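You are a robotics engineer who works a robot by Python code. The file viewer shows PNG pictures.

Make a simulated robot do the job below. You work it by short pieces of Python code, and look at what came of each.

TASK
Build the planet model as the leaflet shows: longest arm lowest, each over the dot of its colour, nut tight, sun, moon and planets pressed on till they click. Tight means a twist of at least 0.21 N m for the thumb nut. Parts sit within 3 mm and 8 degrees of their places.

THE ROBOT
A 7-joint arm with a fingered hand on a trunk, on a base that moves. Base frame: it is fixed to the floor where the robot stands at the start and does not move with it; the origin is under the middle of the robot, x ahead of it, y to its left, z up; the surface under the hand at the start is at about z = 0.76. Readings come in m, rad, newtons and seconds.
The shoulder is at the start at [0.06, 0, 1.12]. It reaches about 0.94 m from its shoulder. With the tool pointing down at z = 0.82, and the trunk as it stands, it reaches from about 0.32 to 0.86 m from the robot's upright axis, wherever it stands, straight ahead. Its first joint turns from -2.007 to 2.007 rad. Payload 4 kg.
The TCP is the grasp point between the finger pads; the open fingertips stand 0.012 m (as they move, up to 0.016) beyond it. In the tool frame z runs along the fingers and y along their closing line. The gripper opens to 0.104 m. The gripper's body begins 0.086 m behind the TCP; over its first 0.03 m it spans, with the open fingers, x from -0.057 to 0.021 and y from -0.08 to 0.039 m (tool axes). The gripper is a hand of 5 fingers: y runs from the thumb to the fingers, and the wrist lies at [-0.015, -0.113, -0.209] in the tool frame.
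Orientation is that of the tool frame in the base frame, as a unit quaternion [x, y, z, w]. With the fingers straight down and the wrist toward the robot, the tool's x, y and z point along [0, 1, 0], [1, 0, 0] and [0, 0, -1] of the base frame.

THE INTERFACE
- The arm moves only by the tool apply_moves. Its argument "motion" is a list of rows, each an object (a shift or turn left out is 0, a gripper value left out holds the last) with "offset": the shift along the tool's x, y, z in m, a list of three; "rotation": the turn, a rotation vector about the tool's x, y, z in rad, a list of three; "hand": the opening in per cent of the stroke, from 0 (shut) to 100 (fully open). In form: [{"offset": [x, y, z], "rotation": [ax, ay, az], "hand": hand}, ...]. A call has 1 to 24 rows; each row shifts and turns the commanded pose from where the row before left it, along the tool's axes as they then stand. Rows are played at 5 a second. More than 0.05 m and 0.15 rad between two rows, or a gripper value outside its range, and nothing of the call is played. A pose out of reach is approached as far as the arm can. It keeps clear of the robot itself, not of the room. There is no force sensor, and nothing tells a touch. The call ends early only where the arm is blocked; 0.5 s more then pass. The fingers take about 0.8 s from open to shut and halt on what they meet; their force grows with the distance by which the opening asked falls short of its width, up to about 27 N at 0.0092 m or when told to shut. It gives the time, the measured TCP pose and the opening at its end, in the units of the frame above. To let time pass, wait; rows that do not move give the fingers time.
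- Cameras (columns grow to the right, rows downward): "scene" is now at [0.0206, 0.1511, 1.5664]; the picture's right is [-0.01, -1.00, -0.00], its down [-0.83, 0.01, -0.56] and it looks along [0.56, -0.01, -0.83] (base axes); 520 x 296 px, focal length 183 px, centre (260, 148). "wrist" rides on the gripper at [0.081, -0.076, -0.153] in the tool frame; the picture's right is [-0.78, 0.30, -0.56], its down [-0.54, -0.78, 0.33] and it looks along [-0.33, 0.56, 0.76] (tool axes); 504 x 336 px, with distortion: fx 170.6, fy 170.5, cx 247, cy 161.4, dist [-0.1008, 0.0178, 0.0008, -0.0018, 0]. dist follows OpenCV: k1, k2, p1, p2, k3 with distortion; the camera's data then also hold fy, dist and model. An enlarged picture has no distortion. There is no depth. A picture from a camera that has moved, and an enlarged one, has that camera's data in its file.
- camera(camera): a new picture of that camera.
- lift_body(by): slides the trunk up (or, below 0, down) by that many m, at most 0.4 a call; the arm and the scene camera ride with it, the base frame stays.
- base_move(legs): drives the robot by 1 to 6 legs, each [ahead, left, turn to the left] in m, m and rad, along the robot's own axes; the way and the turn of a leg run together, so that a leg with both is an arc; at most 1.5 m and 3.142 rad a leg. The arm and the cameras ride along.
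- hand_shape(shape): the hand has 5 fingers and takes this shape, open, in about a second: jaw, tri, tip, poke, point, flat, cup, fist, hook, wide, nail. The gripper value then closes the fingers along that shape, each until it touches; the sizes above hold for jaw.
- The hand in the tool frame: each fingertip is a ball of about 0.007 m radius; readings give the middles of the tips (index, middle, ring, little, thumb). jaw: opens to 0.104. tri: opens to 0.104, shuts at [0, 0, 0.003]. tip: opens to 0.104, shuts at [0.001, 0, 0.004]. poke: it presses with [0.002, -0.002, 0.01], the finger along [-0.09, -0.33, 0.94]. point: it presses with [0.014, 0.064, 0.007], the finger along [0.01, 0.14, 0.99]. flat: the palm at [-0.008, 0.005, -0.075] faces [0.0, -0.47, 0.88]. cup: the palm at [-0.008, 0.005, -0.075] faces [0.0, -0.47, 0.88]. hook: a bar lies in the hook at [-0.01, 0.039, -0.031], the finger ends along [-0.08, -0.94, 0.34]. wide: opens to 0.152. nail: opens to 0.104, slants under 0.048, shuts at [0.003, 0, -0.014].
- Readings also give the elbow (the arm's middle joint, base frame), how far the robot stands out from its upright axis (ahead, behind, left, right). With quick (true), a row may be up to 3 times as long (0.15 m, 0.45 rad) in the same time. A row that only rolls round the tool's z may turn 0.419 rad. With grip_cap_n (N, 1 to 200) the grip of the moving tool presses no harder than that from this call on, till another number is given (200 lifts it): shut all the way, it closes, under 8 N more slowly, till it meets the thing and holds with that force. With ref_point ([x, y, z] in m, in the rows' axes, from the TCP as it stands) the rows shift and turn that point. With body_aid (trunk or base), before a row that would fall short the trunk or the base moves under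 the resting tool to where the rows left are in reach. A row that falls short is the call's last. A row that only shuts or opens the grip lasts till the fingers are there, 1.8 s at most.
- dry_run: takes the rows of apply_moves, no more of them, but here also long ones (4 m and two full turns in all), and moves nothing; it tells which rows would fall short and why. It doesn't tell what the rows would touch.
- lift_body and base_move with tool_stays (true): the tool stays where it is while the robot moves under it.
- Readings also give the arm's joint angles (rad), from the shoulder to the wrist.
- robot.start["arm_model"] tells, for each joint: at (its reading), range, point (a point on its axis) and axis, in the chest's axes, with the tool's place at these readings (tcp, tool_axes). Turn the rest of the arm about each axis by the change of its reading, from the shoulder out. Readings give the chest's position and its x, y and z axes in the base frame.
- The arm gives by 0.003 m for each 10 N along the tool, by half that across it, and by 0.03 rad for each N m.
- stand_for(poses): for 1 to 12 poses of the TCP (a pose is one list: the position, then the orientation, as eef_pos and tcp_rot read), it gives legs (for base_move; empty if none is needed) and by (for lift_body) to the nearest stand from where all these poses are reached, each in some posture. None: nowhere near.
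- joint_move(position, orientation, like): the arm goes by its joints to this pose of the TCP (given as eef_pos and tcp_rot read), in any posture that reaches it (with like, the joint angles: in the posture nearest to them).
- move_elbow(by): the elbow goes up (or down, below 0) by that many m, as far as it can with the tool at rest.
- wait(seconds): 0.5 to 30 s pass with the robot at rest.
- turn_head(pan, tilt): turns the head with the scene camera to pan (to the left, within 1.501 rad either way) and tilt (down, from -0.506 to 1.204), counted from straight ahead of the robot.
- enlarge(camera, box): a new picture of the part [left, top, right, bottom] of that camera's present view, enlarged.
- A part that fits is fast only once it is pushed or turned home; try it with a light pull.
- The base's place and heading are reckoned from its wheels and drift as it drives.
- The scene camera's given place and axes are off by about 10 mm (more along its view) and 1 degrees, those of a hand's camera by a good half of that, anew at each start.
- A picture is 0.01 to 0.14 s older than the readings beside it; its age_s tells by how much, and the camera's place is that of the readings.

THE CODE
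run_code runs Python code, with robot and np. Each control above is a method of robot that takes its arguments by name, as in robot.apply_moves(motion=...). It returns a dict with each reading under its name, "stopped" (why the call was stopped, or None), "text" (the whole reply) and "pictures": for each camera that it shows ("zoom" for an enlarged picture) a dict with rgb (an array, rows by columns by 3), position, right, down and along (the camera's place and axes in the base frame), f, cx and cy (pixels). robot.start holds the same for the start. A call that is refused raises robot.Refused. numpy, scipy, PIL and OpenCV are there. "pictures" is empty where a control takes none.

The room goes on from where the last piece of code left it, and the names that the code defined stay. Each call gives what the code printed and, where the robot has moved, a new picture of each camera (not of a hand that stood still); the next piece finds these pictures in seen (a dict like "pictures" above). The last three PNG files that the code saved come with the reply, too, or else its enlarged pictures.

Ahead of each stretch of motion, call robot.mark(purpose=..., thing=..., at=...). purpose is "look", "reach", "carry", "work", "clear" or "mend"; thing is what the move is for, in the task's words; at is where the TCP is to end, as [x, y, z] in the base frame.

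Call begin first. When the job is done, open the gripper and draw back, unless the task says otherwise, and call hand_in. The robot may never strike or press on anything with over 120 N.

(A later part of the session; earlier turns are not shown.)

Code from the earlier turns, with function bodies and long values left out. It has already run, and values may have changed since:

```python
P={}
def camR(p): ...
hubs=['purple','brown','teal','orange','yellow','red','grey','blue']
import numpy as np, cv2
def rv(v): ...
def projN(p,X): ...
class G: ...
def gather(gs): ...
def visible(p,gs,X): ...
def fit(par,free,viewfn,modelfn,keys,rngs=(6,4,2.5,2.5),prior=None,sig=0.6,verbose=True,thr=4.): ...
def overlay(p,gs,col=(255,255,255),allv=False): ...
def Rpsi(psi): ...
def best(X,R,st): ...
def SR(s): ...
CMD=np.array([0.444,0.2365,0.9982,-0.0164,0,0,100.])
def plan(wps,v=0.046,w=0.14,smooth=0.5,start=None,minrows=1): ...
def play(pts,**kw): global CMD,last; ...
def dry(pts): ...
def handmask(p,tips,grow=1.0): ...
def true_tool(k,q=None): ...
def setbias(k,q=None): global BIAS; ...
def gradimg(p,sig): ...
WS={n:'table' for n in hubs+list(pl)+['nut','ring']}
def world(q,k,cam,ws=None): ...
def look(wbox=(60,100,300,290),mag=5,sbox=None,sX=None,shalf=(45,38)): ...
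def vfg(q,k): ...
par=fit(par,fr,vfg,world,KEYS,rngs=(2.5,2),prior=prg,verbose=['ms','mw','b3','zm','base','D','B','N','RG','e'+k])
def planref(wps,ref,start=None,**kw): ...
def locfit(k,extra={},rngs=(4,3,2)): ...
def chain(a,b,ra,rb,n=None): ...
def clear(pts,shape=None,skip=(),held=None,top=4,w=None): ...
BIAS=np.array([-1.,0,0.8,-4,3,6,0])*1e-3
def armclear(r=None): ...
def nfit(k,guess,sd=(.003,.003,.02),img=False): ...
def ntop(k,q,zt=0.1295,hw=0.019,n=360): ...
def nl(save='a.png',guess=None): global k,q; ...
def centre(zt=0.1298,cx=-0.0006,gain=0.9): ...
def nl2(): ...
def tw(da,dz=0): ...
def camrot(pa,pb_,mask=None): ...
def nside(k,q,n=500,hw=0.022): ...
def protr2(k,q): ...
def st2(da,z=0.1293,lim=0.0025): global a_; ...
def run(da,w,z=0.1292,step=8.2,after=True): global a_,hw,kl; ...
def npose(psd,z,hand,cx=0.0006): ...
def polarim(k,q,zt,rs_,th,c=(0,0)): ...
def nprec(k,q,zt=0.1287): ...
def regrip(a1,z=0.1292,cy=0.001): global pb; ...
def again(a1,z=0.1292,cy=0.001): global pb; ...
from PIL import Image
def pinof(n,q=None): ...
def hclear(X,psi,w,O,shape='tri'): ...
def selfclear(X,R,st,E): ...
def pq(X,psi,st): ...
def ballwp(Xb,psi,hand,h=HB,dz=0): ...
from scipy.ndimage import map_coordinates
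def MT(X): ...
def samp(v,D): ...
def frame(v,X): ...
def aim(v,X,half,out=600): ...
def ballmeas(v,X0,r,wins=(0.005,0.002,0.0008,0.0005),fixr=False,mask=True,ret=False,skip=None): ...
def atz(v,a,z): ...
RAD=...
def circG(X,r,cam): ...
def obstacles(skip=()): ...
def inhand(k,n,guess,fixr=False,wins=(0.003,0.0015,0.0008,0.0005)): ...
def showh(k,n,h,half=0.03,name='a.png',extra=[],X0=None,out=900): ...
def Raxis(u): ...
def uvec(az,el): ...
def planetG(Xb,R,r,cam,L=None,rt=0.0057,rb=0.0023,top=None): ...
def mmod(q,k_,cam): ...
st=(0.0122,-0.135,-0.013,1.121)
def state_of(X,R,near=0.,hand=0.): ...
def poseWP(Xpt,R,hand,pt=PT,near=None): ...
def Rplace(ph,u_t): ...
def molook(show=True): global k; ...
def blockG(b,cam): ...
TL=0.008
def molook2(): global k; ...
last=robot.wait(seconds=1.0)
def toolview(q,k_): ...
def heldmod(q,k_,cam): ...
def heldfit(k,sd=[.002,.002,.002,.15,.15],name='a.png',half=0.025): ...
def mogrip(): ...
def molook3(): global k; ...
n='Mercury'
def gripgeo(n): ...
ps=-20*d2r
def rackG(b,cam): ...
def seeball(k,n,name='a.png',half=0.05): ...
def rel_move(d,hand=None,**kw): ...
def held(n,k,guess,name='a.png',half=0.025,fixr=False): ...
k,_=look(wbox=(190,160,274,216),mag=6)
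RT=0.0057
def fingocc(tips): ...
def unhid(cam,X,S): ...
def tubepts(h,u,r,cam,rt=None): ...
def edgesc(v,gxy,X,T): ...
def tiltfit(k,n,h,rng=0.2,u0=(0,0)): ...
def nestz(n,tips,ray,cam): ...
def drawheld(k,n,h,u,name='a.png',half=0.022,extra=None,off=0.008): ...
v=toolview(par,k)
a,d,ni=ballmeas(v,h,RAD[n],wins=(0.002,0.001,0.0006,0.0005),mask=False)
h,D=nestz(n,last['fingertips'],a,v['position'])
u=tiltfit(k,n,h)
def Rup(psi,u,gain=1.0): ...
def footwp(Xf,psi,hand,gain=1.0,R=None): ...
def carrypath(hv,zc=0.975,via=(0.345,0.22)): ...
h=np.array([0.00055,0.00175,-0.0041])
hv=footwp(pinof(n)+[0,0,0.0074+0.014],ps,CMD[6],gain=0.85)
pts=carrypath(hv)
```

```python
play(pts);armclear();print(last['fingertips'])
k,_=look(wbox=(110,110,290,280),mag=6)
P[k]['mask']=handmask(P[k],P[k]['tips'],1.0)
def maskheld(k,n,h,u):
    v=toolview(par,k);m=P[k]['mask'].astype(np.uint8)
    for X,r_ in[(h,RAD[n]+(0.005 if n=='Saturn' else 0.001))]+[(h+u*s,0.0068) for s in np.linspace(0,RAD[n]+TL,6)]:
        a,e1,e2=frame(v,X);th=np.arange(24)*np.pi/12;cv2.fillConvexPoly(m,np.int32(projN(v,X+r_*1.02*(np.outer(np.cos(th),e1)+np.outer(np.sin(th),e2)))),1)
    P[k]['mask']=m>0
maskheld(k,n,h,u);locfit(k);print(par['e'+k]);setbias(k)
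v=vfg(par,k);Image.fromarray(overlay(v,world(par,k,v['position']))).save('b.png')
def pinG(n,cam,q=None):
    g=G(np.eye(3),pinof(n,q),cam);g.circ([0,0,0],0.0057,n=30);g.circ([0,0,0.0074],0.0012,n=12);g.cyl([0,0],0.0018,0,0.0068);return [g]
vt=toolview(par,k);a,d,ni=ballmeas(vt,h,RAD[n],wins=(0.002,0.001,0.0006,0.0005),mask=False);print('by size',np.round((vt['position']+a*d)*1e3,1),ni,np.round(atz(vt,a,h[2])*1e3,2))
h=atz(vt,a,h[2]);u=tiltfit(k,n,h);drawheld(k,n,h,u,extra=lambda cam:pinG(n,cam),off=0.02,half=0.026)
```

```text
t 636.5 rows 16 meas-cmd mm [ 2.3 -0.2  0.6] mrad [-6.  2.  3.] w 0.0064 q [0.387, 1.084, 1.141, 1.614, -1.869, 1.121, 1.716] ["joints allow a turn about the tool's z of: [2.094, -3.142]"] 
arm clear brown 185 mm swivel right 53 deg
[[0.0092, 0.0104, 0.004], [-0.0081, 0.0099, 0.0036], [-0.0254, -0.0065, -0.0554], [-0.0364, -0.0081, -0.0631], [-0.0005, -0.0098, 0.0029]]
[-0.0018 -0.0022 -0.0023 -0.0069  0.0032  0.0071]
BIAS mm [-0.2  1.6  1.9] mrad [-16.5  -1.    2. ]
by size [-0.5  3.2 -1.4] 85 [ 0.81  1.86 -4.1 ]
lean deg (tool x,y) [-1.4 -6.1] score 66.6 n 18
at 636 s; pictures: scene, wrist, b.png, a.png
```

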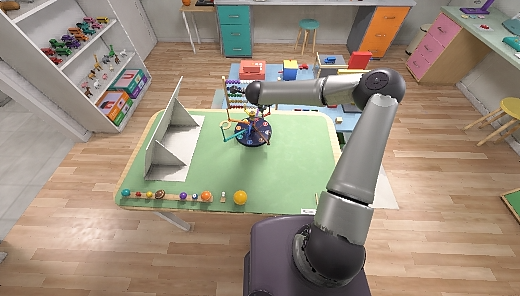

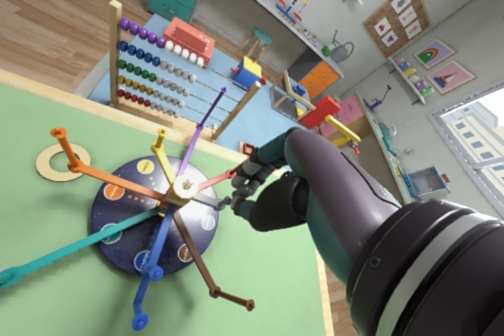

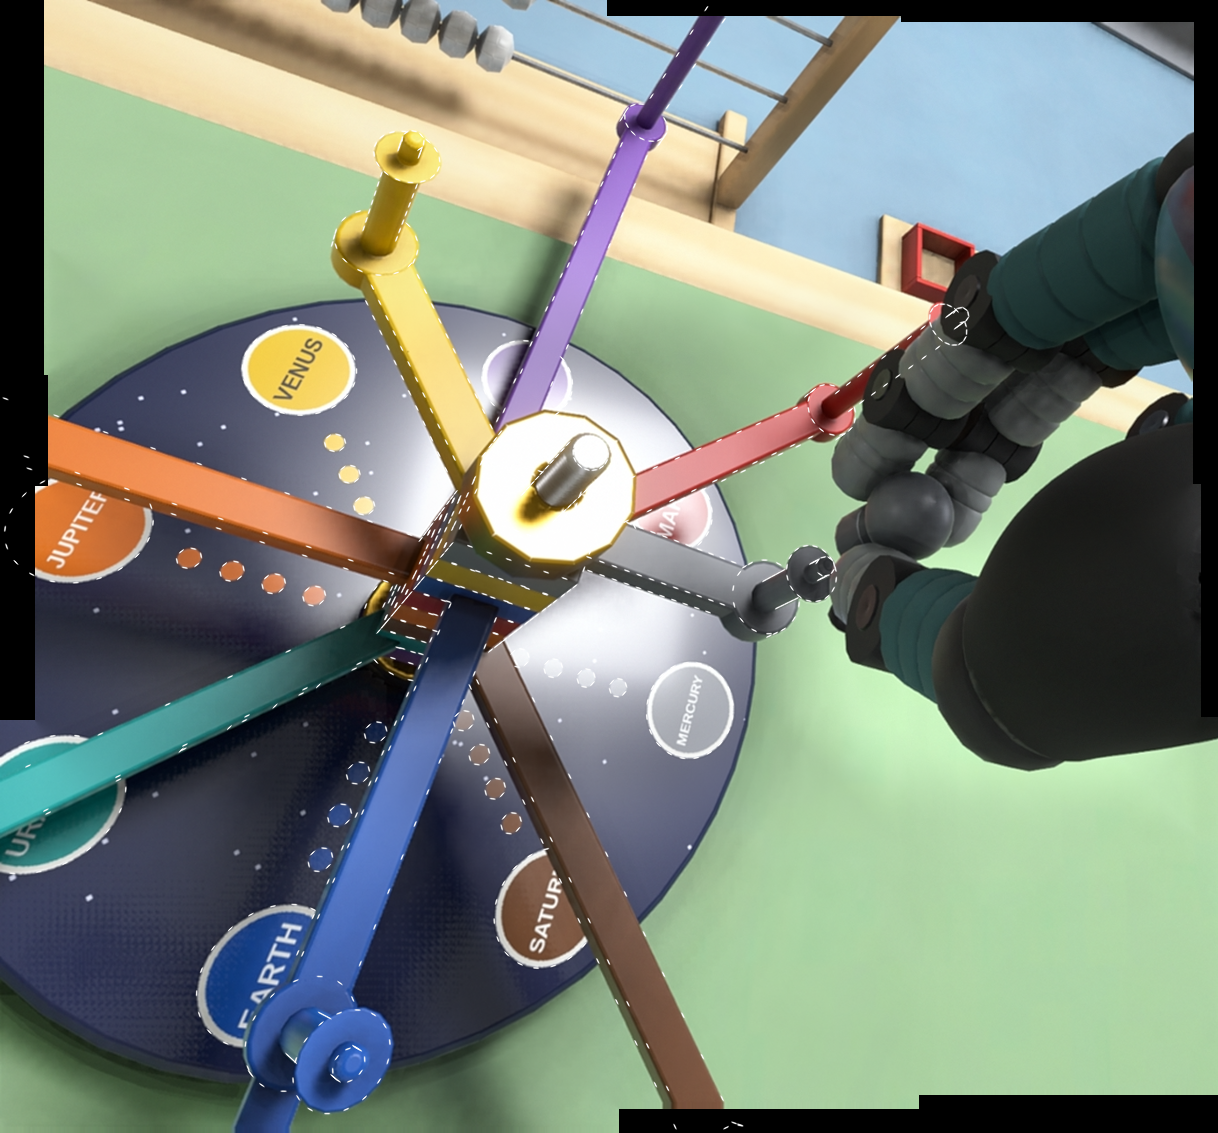

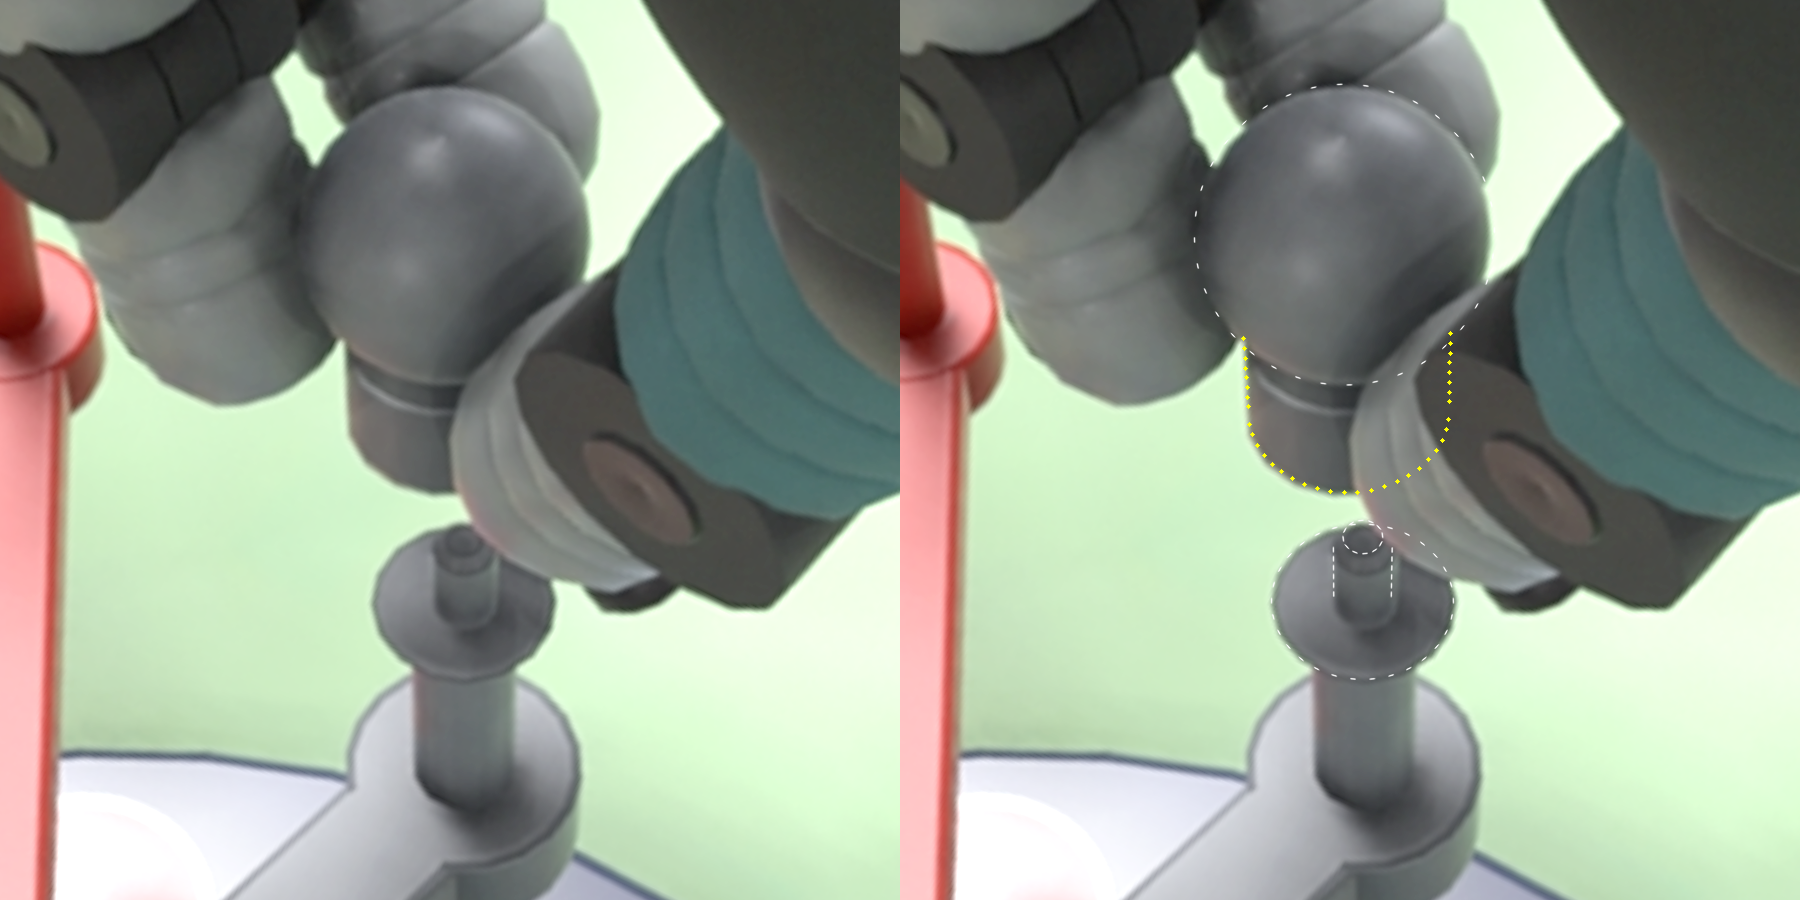

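```python
fr={'e'+k:[.003]*3+[.004]*3,'base':[1e-7,1e-7,1e-7,.02,1e-7,1e-7]}
for a_ in hubs: fr['d'+a_]=[.0003,.0003,.0003,.02,1e-6,1e-6]
par.update(fit(par,fr,vfg,world,[k],rngs=(4,3,2),verbose=['e'+k,'base']+['d'+a_ for a_ in hubs],thr=3))
def footoff(k,n):
    X,R=true_tool(k);F=X+R@(h+u*(RAD[n]+TL));d=F-pinof(n);w=R@u
    print('foot - pin mm',np.round(d*1e3,2),'lean deg',np.round(np.degrees(w[:2]),1));return d
setbias(k);d=footoff(k,n);drawheld(k,n,h,u,extra=lambda cam:pinG(n,cam),off=0.02,half=0.026)
```

```text
n {'w224': 801} med|r| 0.34
  ew224 [-0.0018 -0.0017 -0.0022 -0.006   0.0031  0.0081] sd [0.0003 0.0003 0.0002 0.0022 0.0017 0.0028]
  base [ 0.6784  0.0396  0.7843 -0.2298  0.      0.    ] sd [0.     0.     0.     0.0039 0.     0.    ]
  dpurple [-0.0002 -0.0002  0.      0.0014 -0.     -0.    ] sd [0.0002 0.0002 0.0003 0.0016 0.     0.    ]
  dbrown [-0.0001  0.0002 -0.     -0.0027  0.     -0.    ] sd [0.0001 0.0001 0.0003 0.0017 0.     0.    ]
  dteal [-0.0001  0.0002 -0.      0.0015  0.      0.    ] sd [0.0001 0.0002 0.0003 0.0036 0.     0.    ]
  dorange [ 0.      0.0002 -0.      0.0041  0.      0.    ] sd [0.0001 0.0001 0.0003 0.0026 0.     0.    ]
  dyellow [-0.0002 -0.     -0.0003 -0.006  -0.      0.    ] sd [0.0001 0.0001 0.0002 0.0016 0.     0.    ]
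  dred [ 0.0001  0.0001 -0.      0.0015  0.      0.    ] sd [0.0001 0.0001 0.0003 0.0014 0.     0.    ]
  dgrey [-0.0003  0.0001 -0.     -0.0038  0.     -0.    ] sd [0.0001 0.0001 0.0002 0.0024 0.     0.    ]
  dblue [ 0.      0.0001 -0.0002  0.0037 -0.     -0.    ] sd [0.0001 0.0001 0.0002 0.0013 0.     0.    ]
BIAS mm [-0.4  1.5  1.6] mrad [-16.7  -0.4   0.8]
foot - pin mm [ 0.13  1.53 23.09] lean deg [-1.   0.2]
at 636 s; pictures: a.png
```

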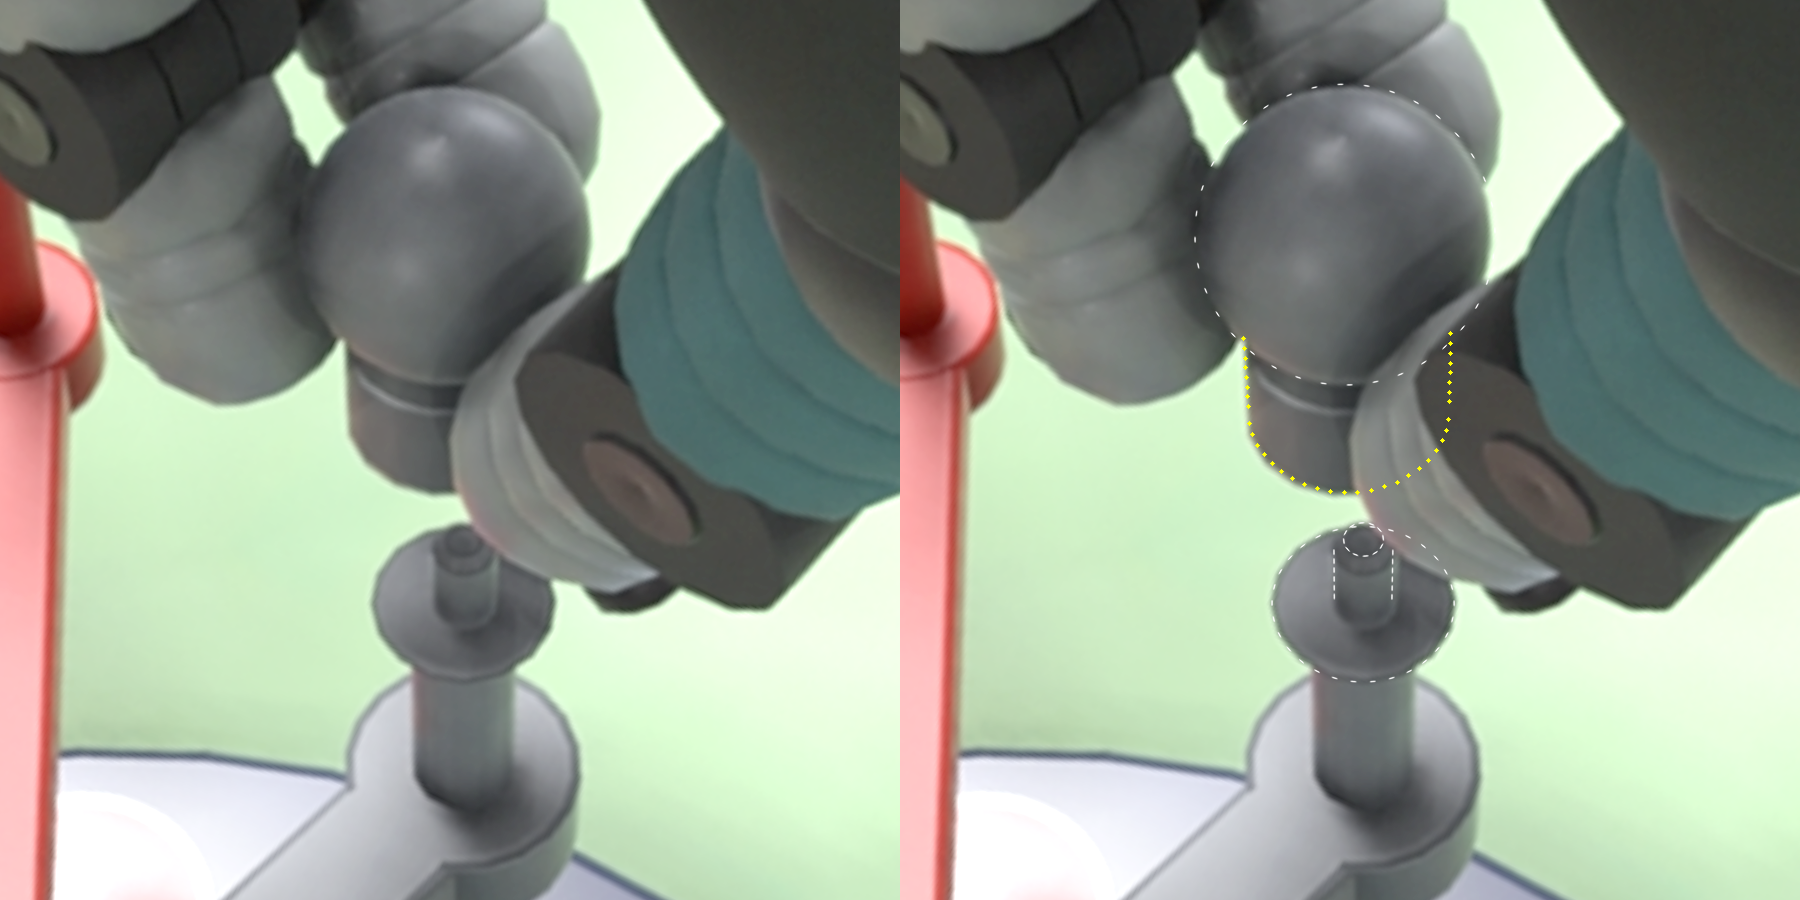

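```python
def shiftw(d,hand=None):
    s=CMD.copy();s[:3]+=d
    if hand is not None: s[6]=hand
    return s
def alook(n,name='a.png',tilt=True,half=0.022):
    global k,h,u
    k,_=look(wbox=(130,120,290,270),mag=6);maskheld(k,n,h,u)
    par['e'+k]=np.r_[0,0,0,EROT];e0=par['e'+k].copy();par['e'+k]=coarse_e2(k,e0)
    par.update(fit(par,{'e'+k:0.02},vfg,world,[k],rngs=(4,3,2),verbose=False,prior=lambda q:(q['e'+k]-e0)/np.array([.002]*3+[.003]*3),thr=3))
    vt=toolview(par,k);a,d,ni=ballmeas(vt,h,RAD[n],wins=(0.003,0.001,0.0006,0.0005),mask=False);h=atz(vt,a,h[2]);print('ball',np.round(h*1e3,2),'by size',np.round((vt['position']+a*d)*1e3,1),ni,'e',np.round(par['e'+k]*1e3,1))
    if tilt: u=tiltfit(k,n,h)
    setbias(k);d=footoff(k,n);drawheld(k,n,h,u,name=name,extra=lambda cam:pinG(n,cam),off=0.012,half=half);return d
def coarse_e2(k,mu0,sd=(.002,.002,.002,.002,.002,.002),n=2000):
    rs=np.random.RandomState(1);mu=np.zeros(6);sd=np.array(sd);cov=np.diag(sd**2);q=dict(par);q['e'+k]=np.array(mu0);p=vfg(q,k)
    gs=world(q,k,p['position']);X,T,Wt=gather(gs);ok=visible(p,gs,X)&(Wt>0.25);X,T,Wt=X[ok],T[ok],Wt[ok]
    if len(X)>400: i=rs.choice(len(X),400,replace=False);X,T,Wt=X[i],T[i],Wt[i]
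    Rc=camR(p);Xc=(X-p['position'])@Rc;Tc=T@Rc;c=np.array([p['cx'],p['cy']]);uv=c+p['f']*Xc[:,:2]/Xc[:,2:];Y=Xc+1e-4*Tc;t=c+p['f']*Y[:,:2]/Y[:,2:]-uv;t/=np.linalg.norm(t,axis=1,keepdims=True)+1e-12
    for sg in (5,3,1.5):
        gx,gy=gradimg(p,sg)
        for it in range(2):
            E=rs.multivariate_normal(mu,cov,n);Y=Xc[None]-E[:,None,:3];Y=Y-np.cross(E[:,None,3:],Y);uv=c+p['f']*Y[...,:2]/Y[...,2:];i=np.clip(uv.astype(int),0,[gx.shape[1]-1,gx.shape[0]-1])
            a=np.linalg.norm(gx[i[...,1],i[...,0]]*-t[:,1:2]+gy[i[...,1],i[...,0]]*t[:,0:1],axis=2)*sg;sc=(np.sqrt(np.minimum(a,30))*Wt).sum(1)-0.5*((E/sd)**2).sum(1)
            B=E[np.argsort(-sc)[:n//25]];mu=B.mean(0);cov=np.cov(B.T)+np.diag((sd*0.03)**2)
    return np.array(mu0)+mu
EROT=par['e'+k][3:].copy()
g=shiftw([-d[0],-d[1],0.0096-d[2]]);a=g.copy();a[2]+=0.005
play(plan([a,g],v=0.008,smooth=0.3));d=alook(n)
```

```text
t 637.4 rows 3 meas-cmd mm [-0.5 -0.7 -0.7] mrad [-6.  2.  3.] w 0.0064 q [0.384, 1.101, 1.115, 1.623, -1.899, 1.105, 1.744] ["joints allow a turn about the tool's z of: [2.094, -3.142]"] 
ball [-1.67  4.03 -4.1 ] by size [-1.8  4.2 -3.8] 92 e [-2.2 -1.9 -2.1 -7.4  4.   7. ]
lean deg (tool x,y) [  8.6 -11.5] score 52.2 n 21
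BIAS mm [-1.6  0.6 -0.2] mrad [-16.2  -0.3   1. ]
foot - pin mm [-0.46 -0.78  8.27] lean deg [-2.6 11.5]
at 637 s; pictures: scene, wrist, a.png
```

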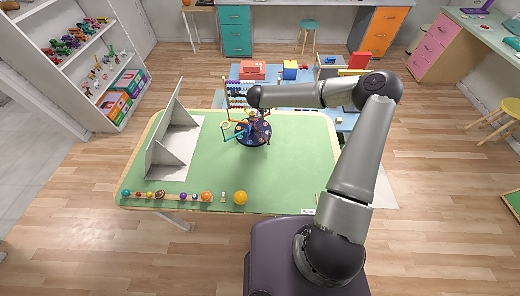

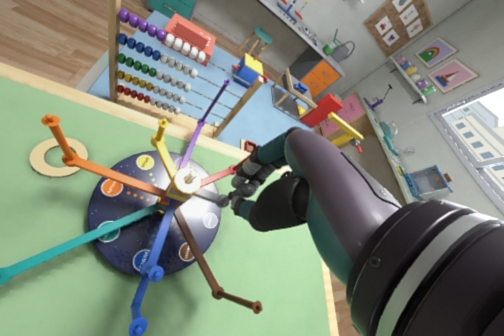

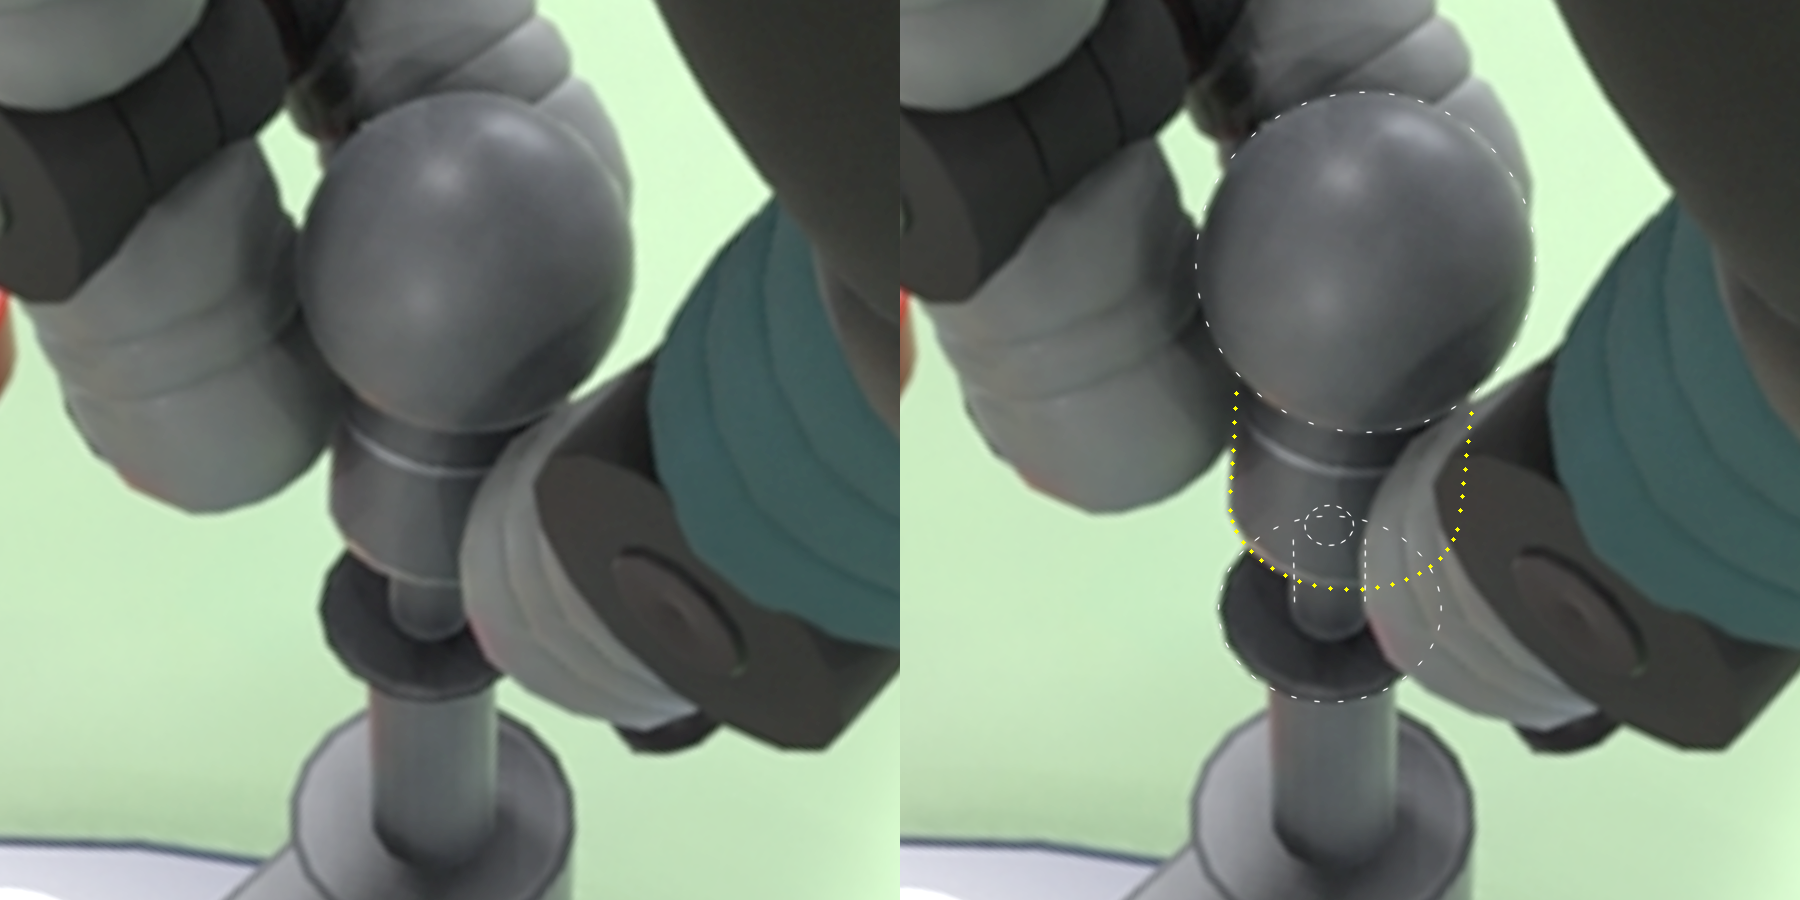

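```python
play(np.vstack([CMD,shiftw([0.0,0.0015,0.0003]),shiftw([0.0,0.0029,0.0003])]))
def alook(n,name='a.png',tilt=True,half=0.022,rng=0.24):
    global k,h,u
    k,_=look(wbox=(130,120,290,270),mag=6);maskheld(k,n,h,u)
    par['e'+k]=np.r_[0,0,0,EROT];e0=par['e'+k].copy();par['e'+k]=coarse_e2(k,e0)
    par.update(fit(par,{'e'+k:0.02},vfg,world,[k],rngs=(4,3,2),verbose=False,prior=lambda q:(q['e'+k]-e0)/np.array([.002]*3+[.003]*3),thr=3))
    vt=toolview(par,k);a,d,ni=ballmeas(vt,h,RAD[n],wins=(0.004,0.0012,0.0006,0.0005),mask=False);h=vt['position']+a*d;print('ball by size',np.round(h*1e3,2),ni,'e',np.round(par['e'+k]*1e3,1))
    if tilt: u=tiltfit(k,n,h,rng=rng)
    setbias(k);d=footoff(k,n);drawheld(k,n,h,u,name=name,extra=lambda cam:pinG(n,cam),off=0.012,half=half);return d
d=alook(n);print(last['fingertips'])
```

```text
t 638.1 rows 2 meas-cmd mm [ 1.1 -1.6 -0.9] mrad [-9.  1.  2.] w 0.0064 q [0.377, 1.103, 1.114, 1.62, -1.897, 1.107, 1.745] ["joints allow a turn about the tool's z of: [2.094, -3.142]"] 
ball by size [-1.71  4.08 -4.25] 97 e [-0.9 -1.5 -2.1 -7.9  3.4  8.2]
lean deg (tool x,y) [  6.4 -11.2] score 58.0 n 21
BIAS mm [-1.5  0.2 -0.8] mrad [-16.6   0.1   0.1]
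foot - pin mm [-0.42  1.08  8.02] lean deg [-3.   9.4]
[[0.0094, 0.0111, 0.0039], [-0.0081, 0.0099, 0.0036], [-0.0254, -0.0065, -0.0554], [-0.0364, -0.0081, -0.0631], [-0.0008, -0.0104, 0.0024]]
at 639 s; pictures: scene, wrist, a.png
```

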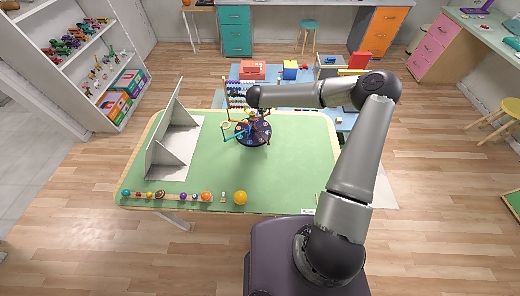

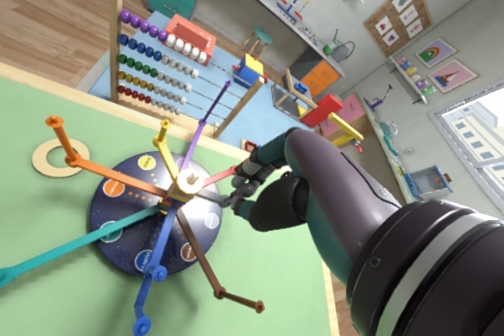

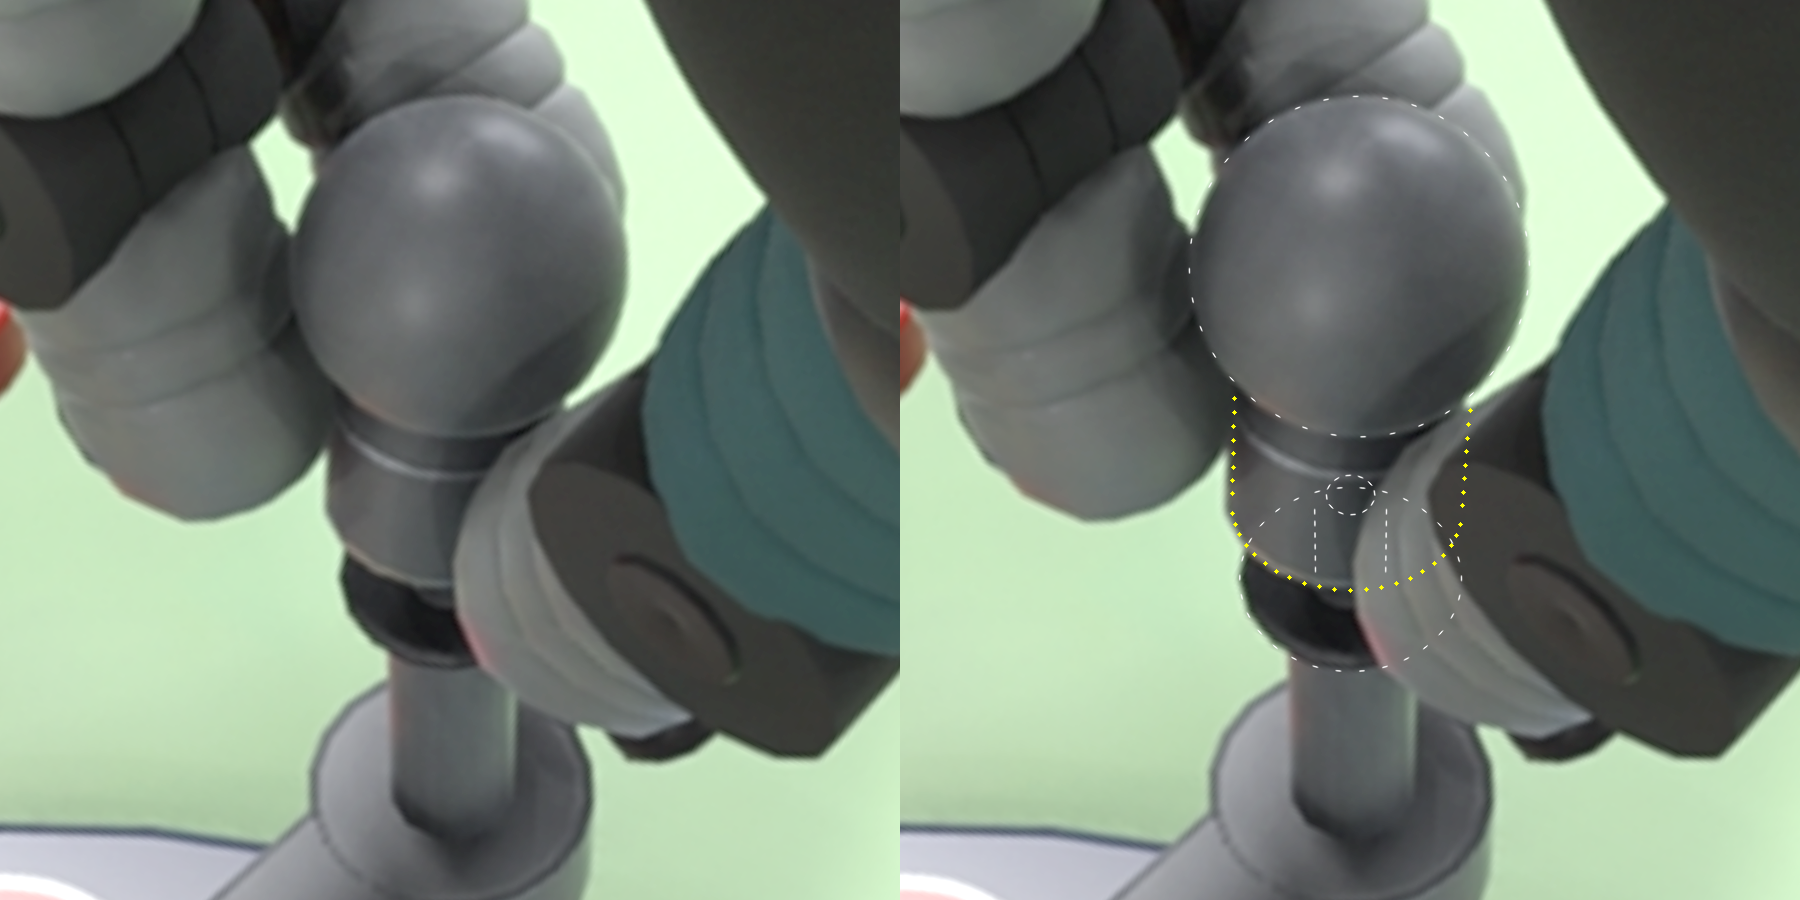

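```python
def upright(dz,gain=0.9,off=(0,0)):
    "command that stands the held planet upright with its foot dz over the flange"
    X,R=true_tool(k);w=R@u;ax=np.cross(w,[0,0,-1.]);R2=rv(gain*ax/max(1e-9,np.linalg.norm(ax))*np.arcsin(np.linalg.norm(ax)))@R
    return poseWP(pinof(n)+[off[0],off[1],dz],R2,CMD[6],pt=h+u*(RAD[n]+TL))
g=upright(0.0092);print(g-CMD)
ft=h+u*(RAD[n]+TL);gr_=g.copy();gr_[:3]+=SR(g)@ft
play(planref([gr_],ft,w=0.06,smooth=0.3));d=alook(n)
```

```text
[-0.0001  0.0005  0.0009  0.0066 -0.1475 -0.0476  0.    ]
t 639.7 rows 4 meas-cmd mm [ 0.3 -0.5 -0.5] mrad [-9.  2.  3.] w 0.0064 q [0.286, 1.087, 1.058, 1.613, -1.953, 1.215, 1.759] ["joints allow a turn about the tool's z of: [2.094, -3.142]"] 
ball by size [-1.66  4.03 -4.31] 90 e [-2.7 -2.5 -3.4 -7.5  2.3  7.1]
lean deg (tool x,y) [  6.9 -10.7] score 49.7 n 21
BIAS mm [-1.9  1.6  0. ] mrad [-16.4   2.3   5.6]
foot - pin mm [-0.37  1.56 10.01] lean deg [-0.1  1.3]
at 640 s; pictures: scene, wrist, a.png
```

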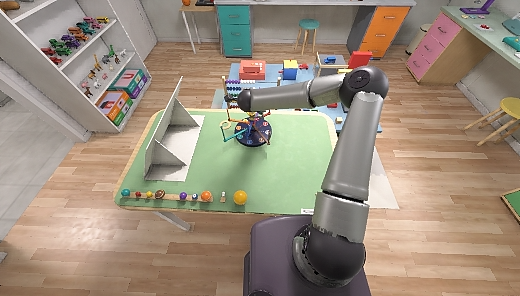

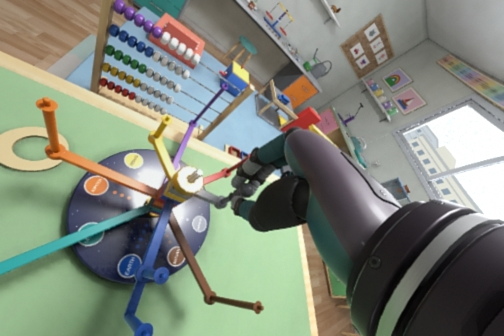

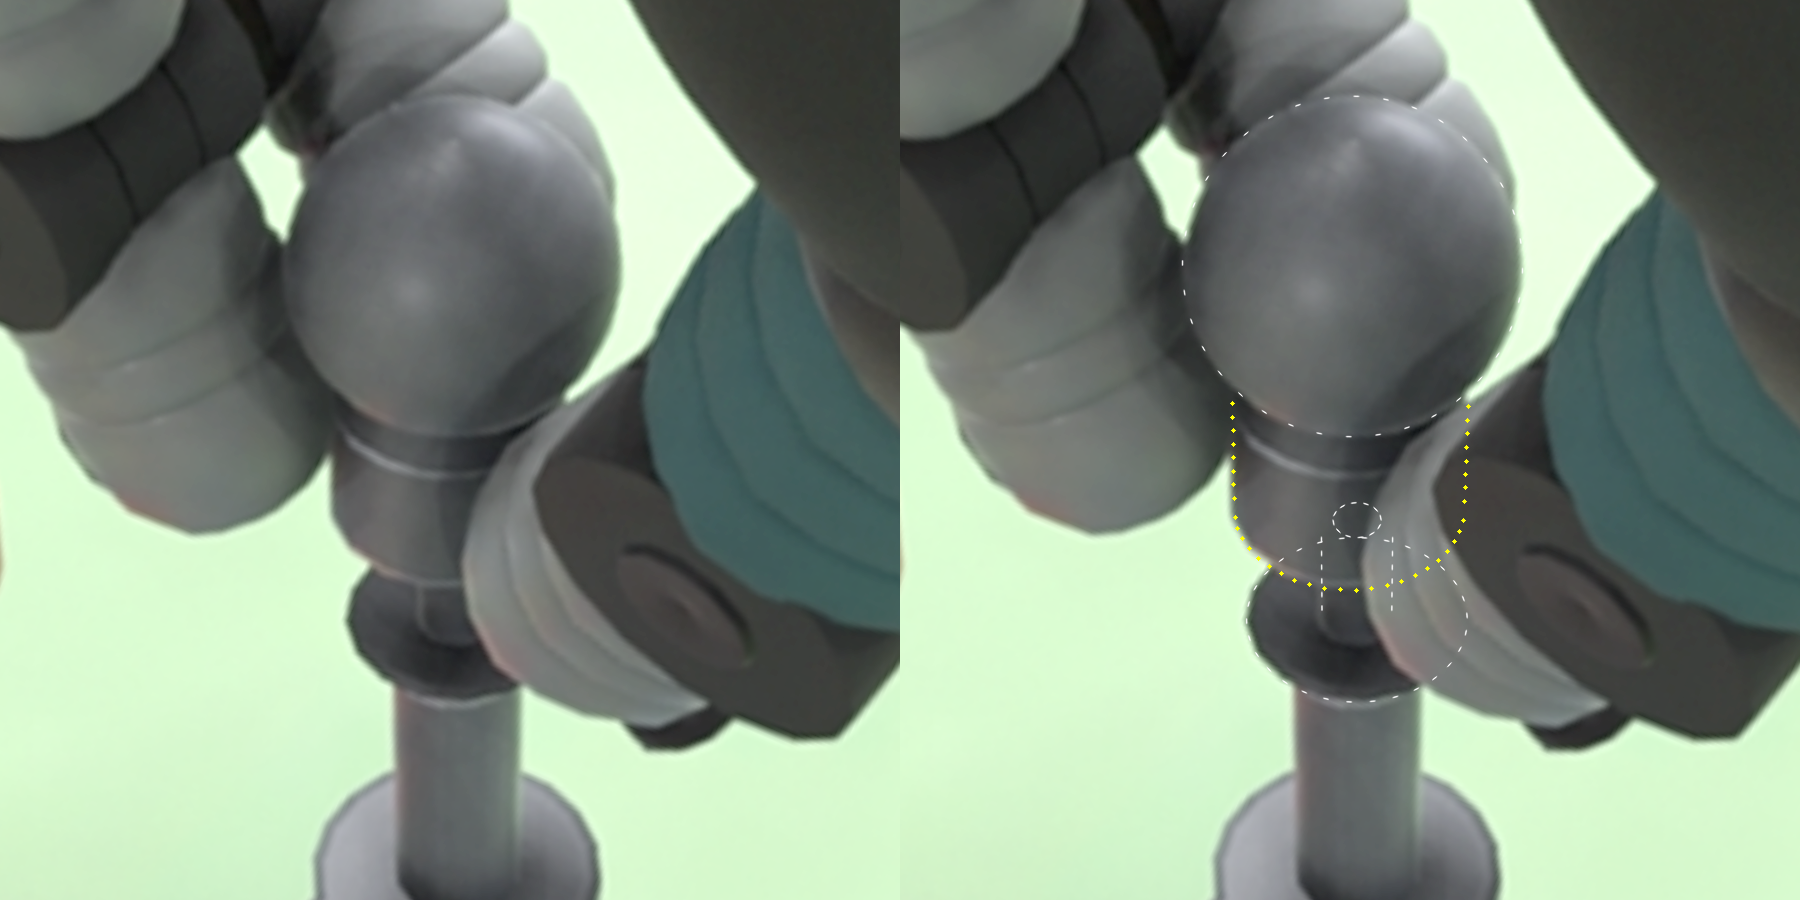

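```python
play(np.vstack([CMD,shiftw([0.0003,-0.0013,-0.0006]),shiftw([0.0003,-0.0013,-0.0016])]));d=alook(n)
```

```text
t 640.4 rows 2 meas-cmd mm [-0.2 -0.6 -0.9] mrad [-7.  1.  5.] w 0.0064 q [0.286, 1.089, 1.054, 1.614, -1.957, 1.215, 1.763] ["joints allow a turn about the tool's z of: [2.094, -3.142]"] 
ball by size [-1.71  4.05 -4.36] 91 e [-2.  -2.8 -2.3 -7.8  2.   5.6]
lean deg (tool x,y) [  6.9 -11.6] score 52.9 n 21
BIAS mm [-2.3  1.4 -0.3] mrad [-16.4  -0.4   5.9]
foot - pin mm [-0.76  0.03  8.14] lean deg [-0.9  1.5]
at 640 s; pictures: scene, wrist, a.png
```

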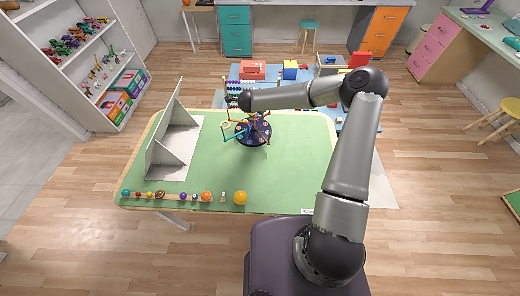

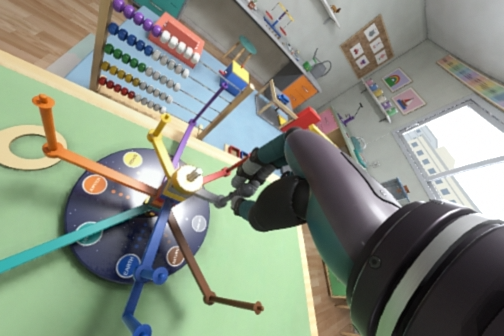

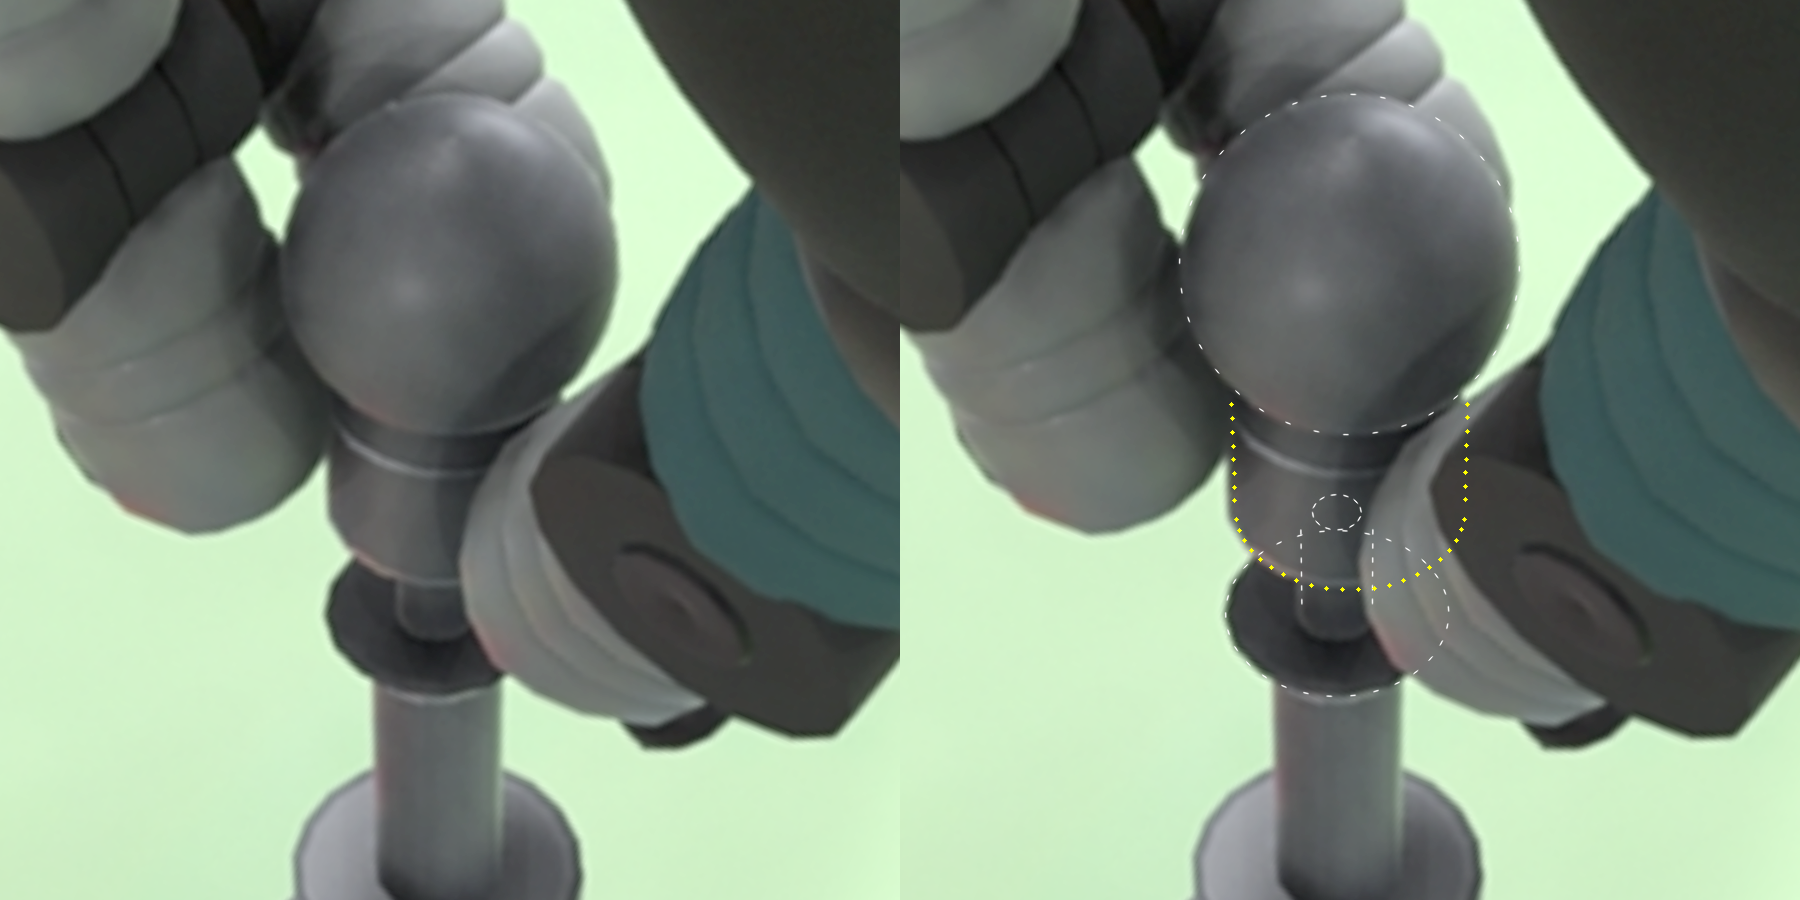

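```python
play(np.vstack([CMD,shiftw([0.0008,0.0003,-0.0008]),shiftw([0.0009,0.0003,-0.0028]),shiftw([0.0009,0.0003,-0.005])]));d=alook(n);print(last['fingertips'])
```

```text
t 641.5 rows 3 meas-cmd mm [-1.1 -1.8 -0.9] mrad [-7.  1.  5.] w 0.0047 q [0.281, 1.098, 1.045, 1.611, -1.963, 1.21, 1.768] ["joints allow a turn about the tool's z of: [2.094, -3.142]"] 
ball by size [-2.12  3.92 -8.32] 92 e [-1.1 -2.4 -2.3 -8.4  4.1  5.4]
lean deg (tool x,y) [ 7.7 -9. ] score 46.5 n 17
BIAS mm [-2.5  1.5 -0.4] mrad [-15.9  -0.4   6.1]
foot - pin mm [-0.01  0.7   6.99] lean deg [1.8 1.4]
[[0.0086, 0.0091, 0.0042], [-0.0081, 0.0099, 0.0036], [-0.0254, -0.0065, -0.0554], [-0.0364, -0.0081, -0.0631], [-0.0008, -0.0104, 0.0024]]
at 641 s; pictures: scene, wrist, a.png
```

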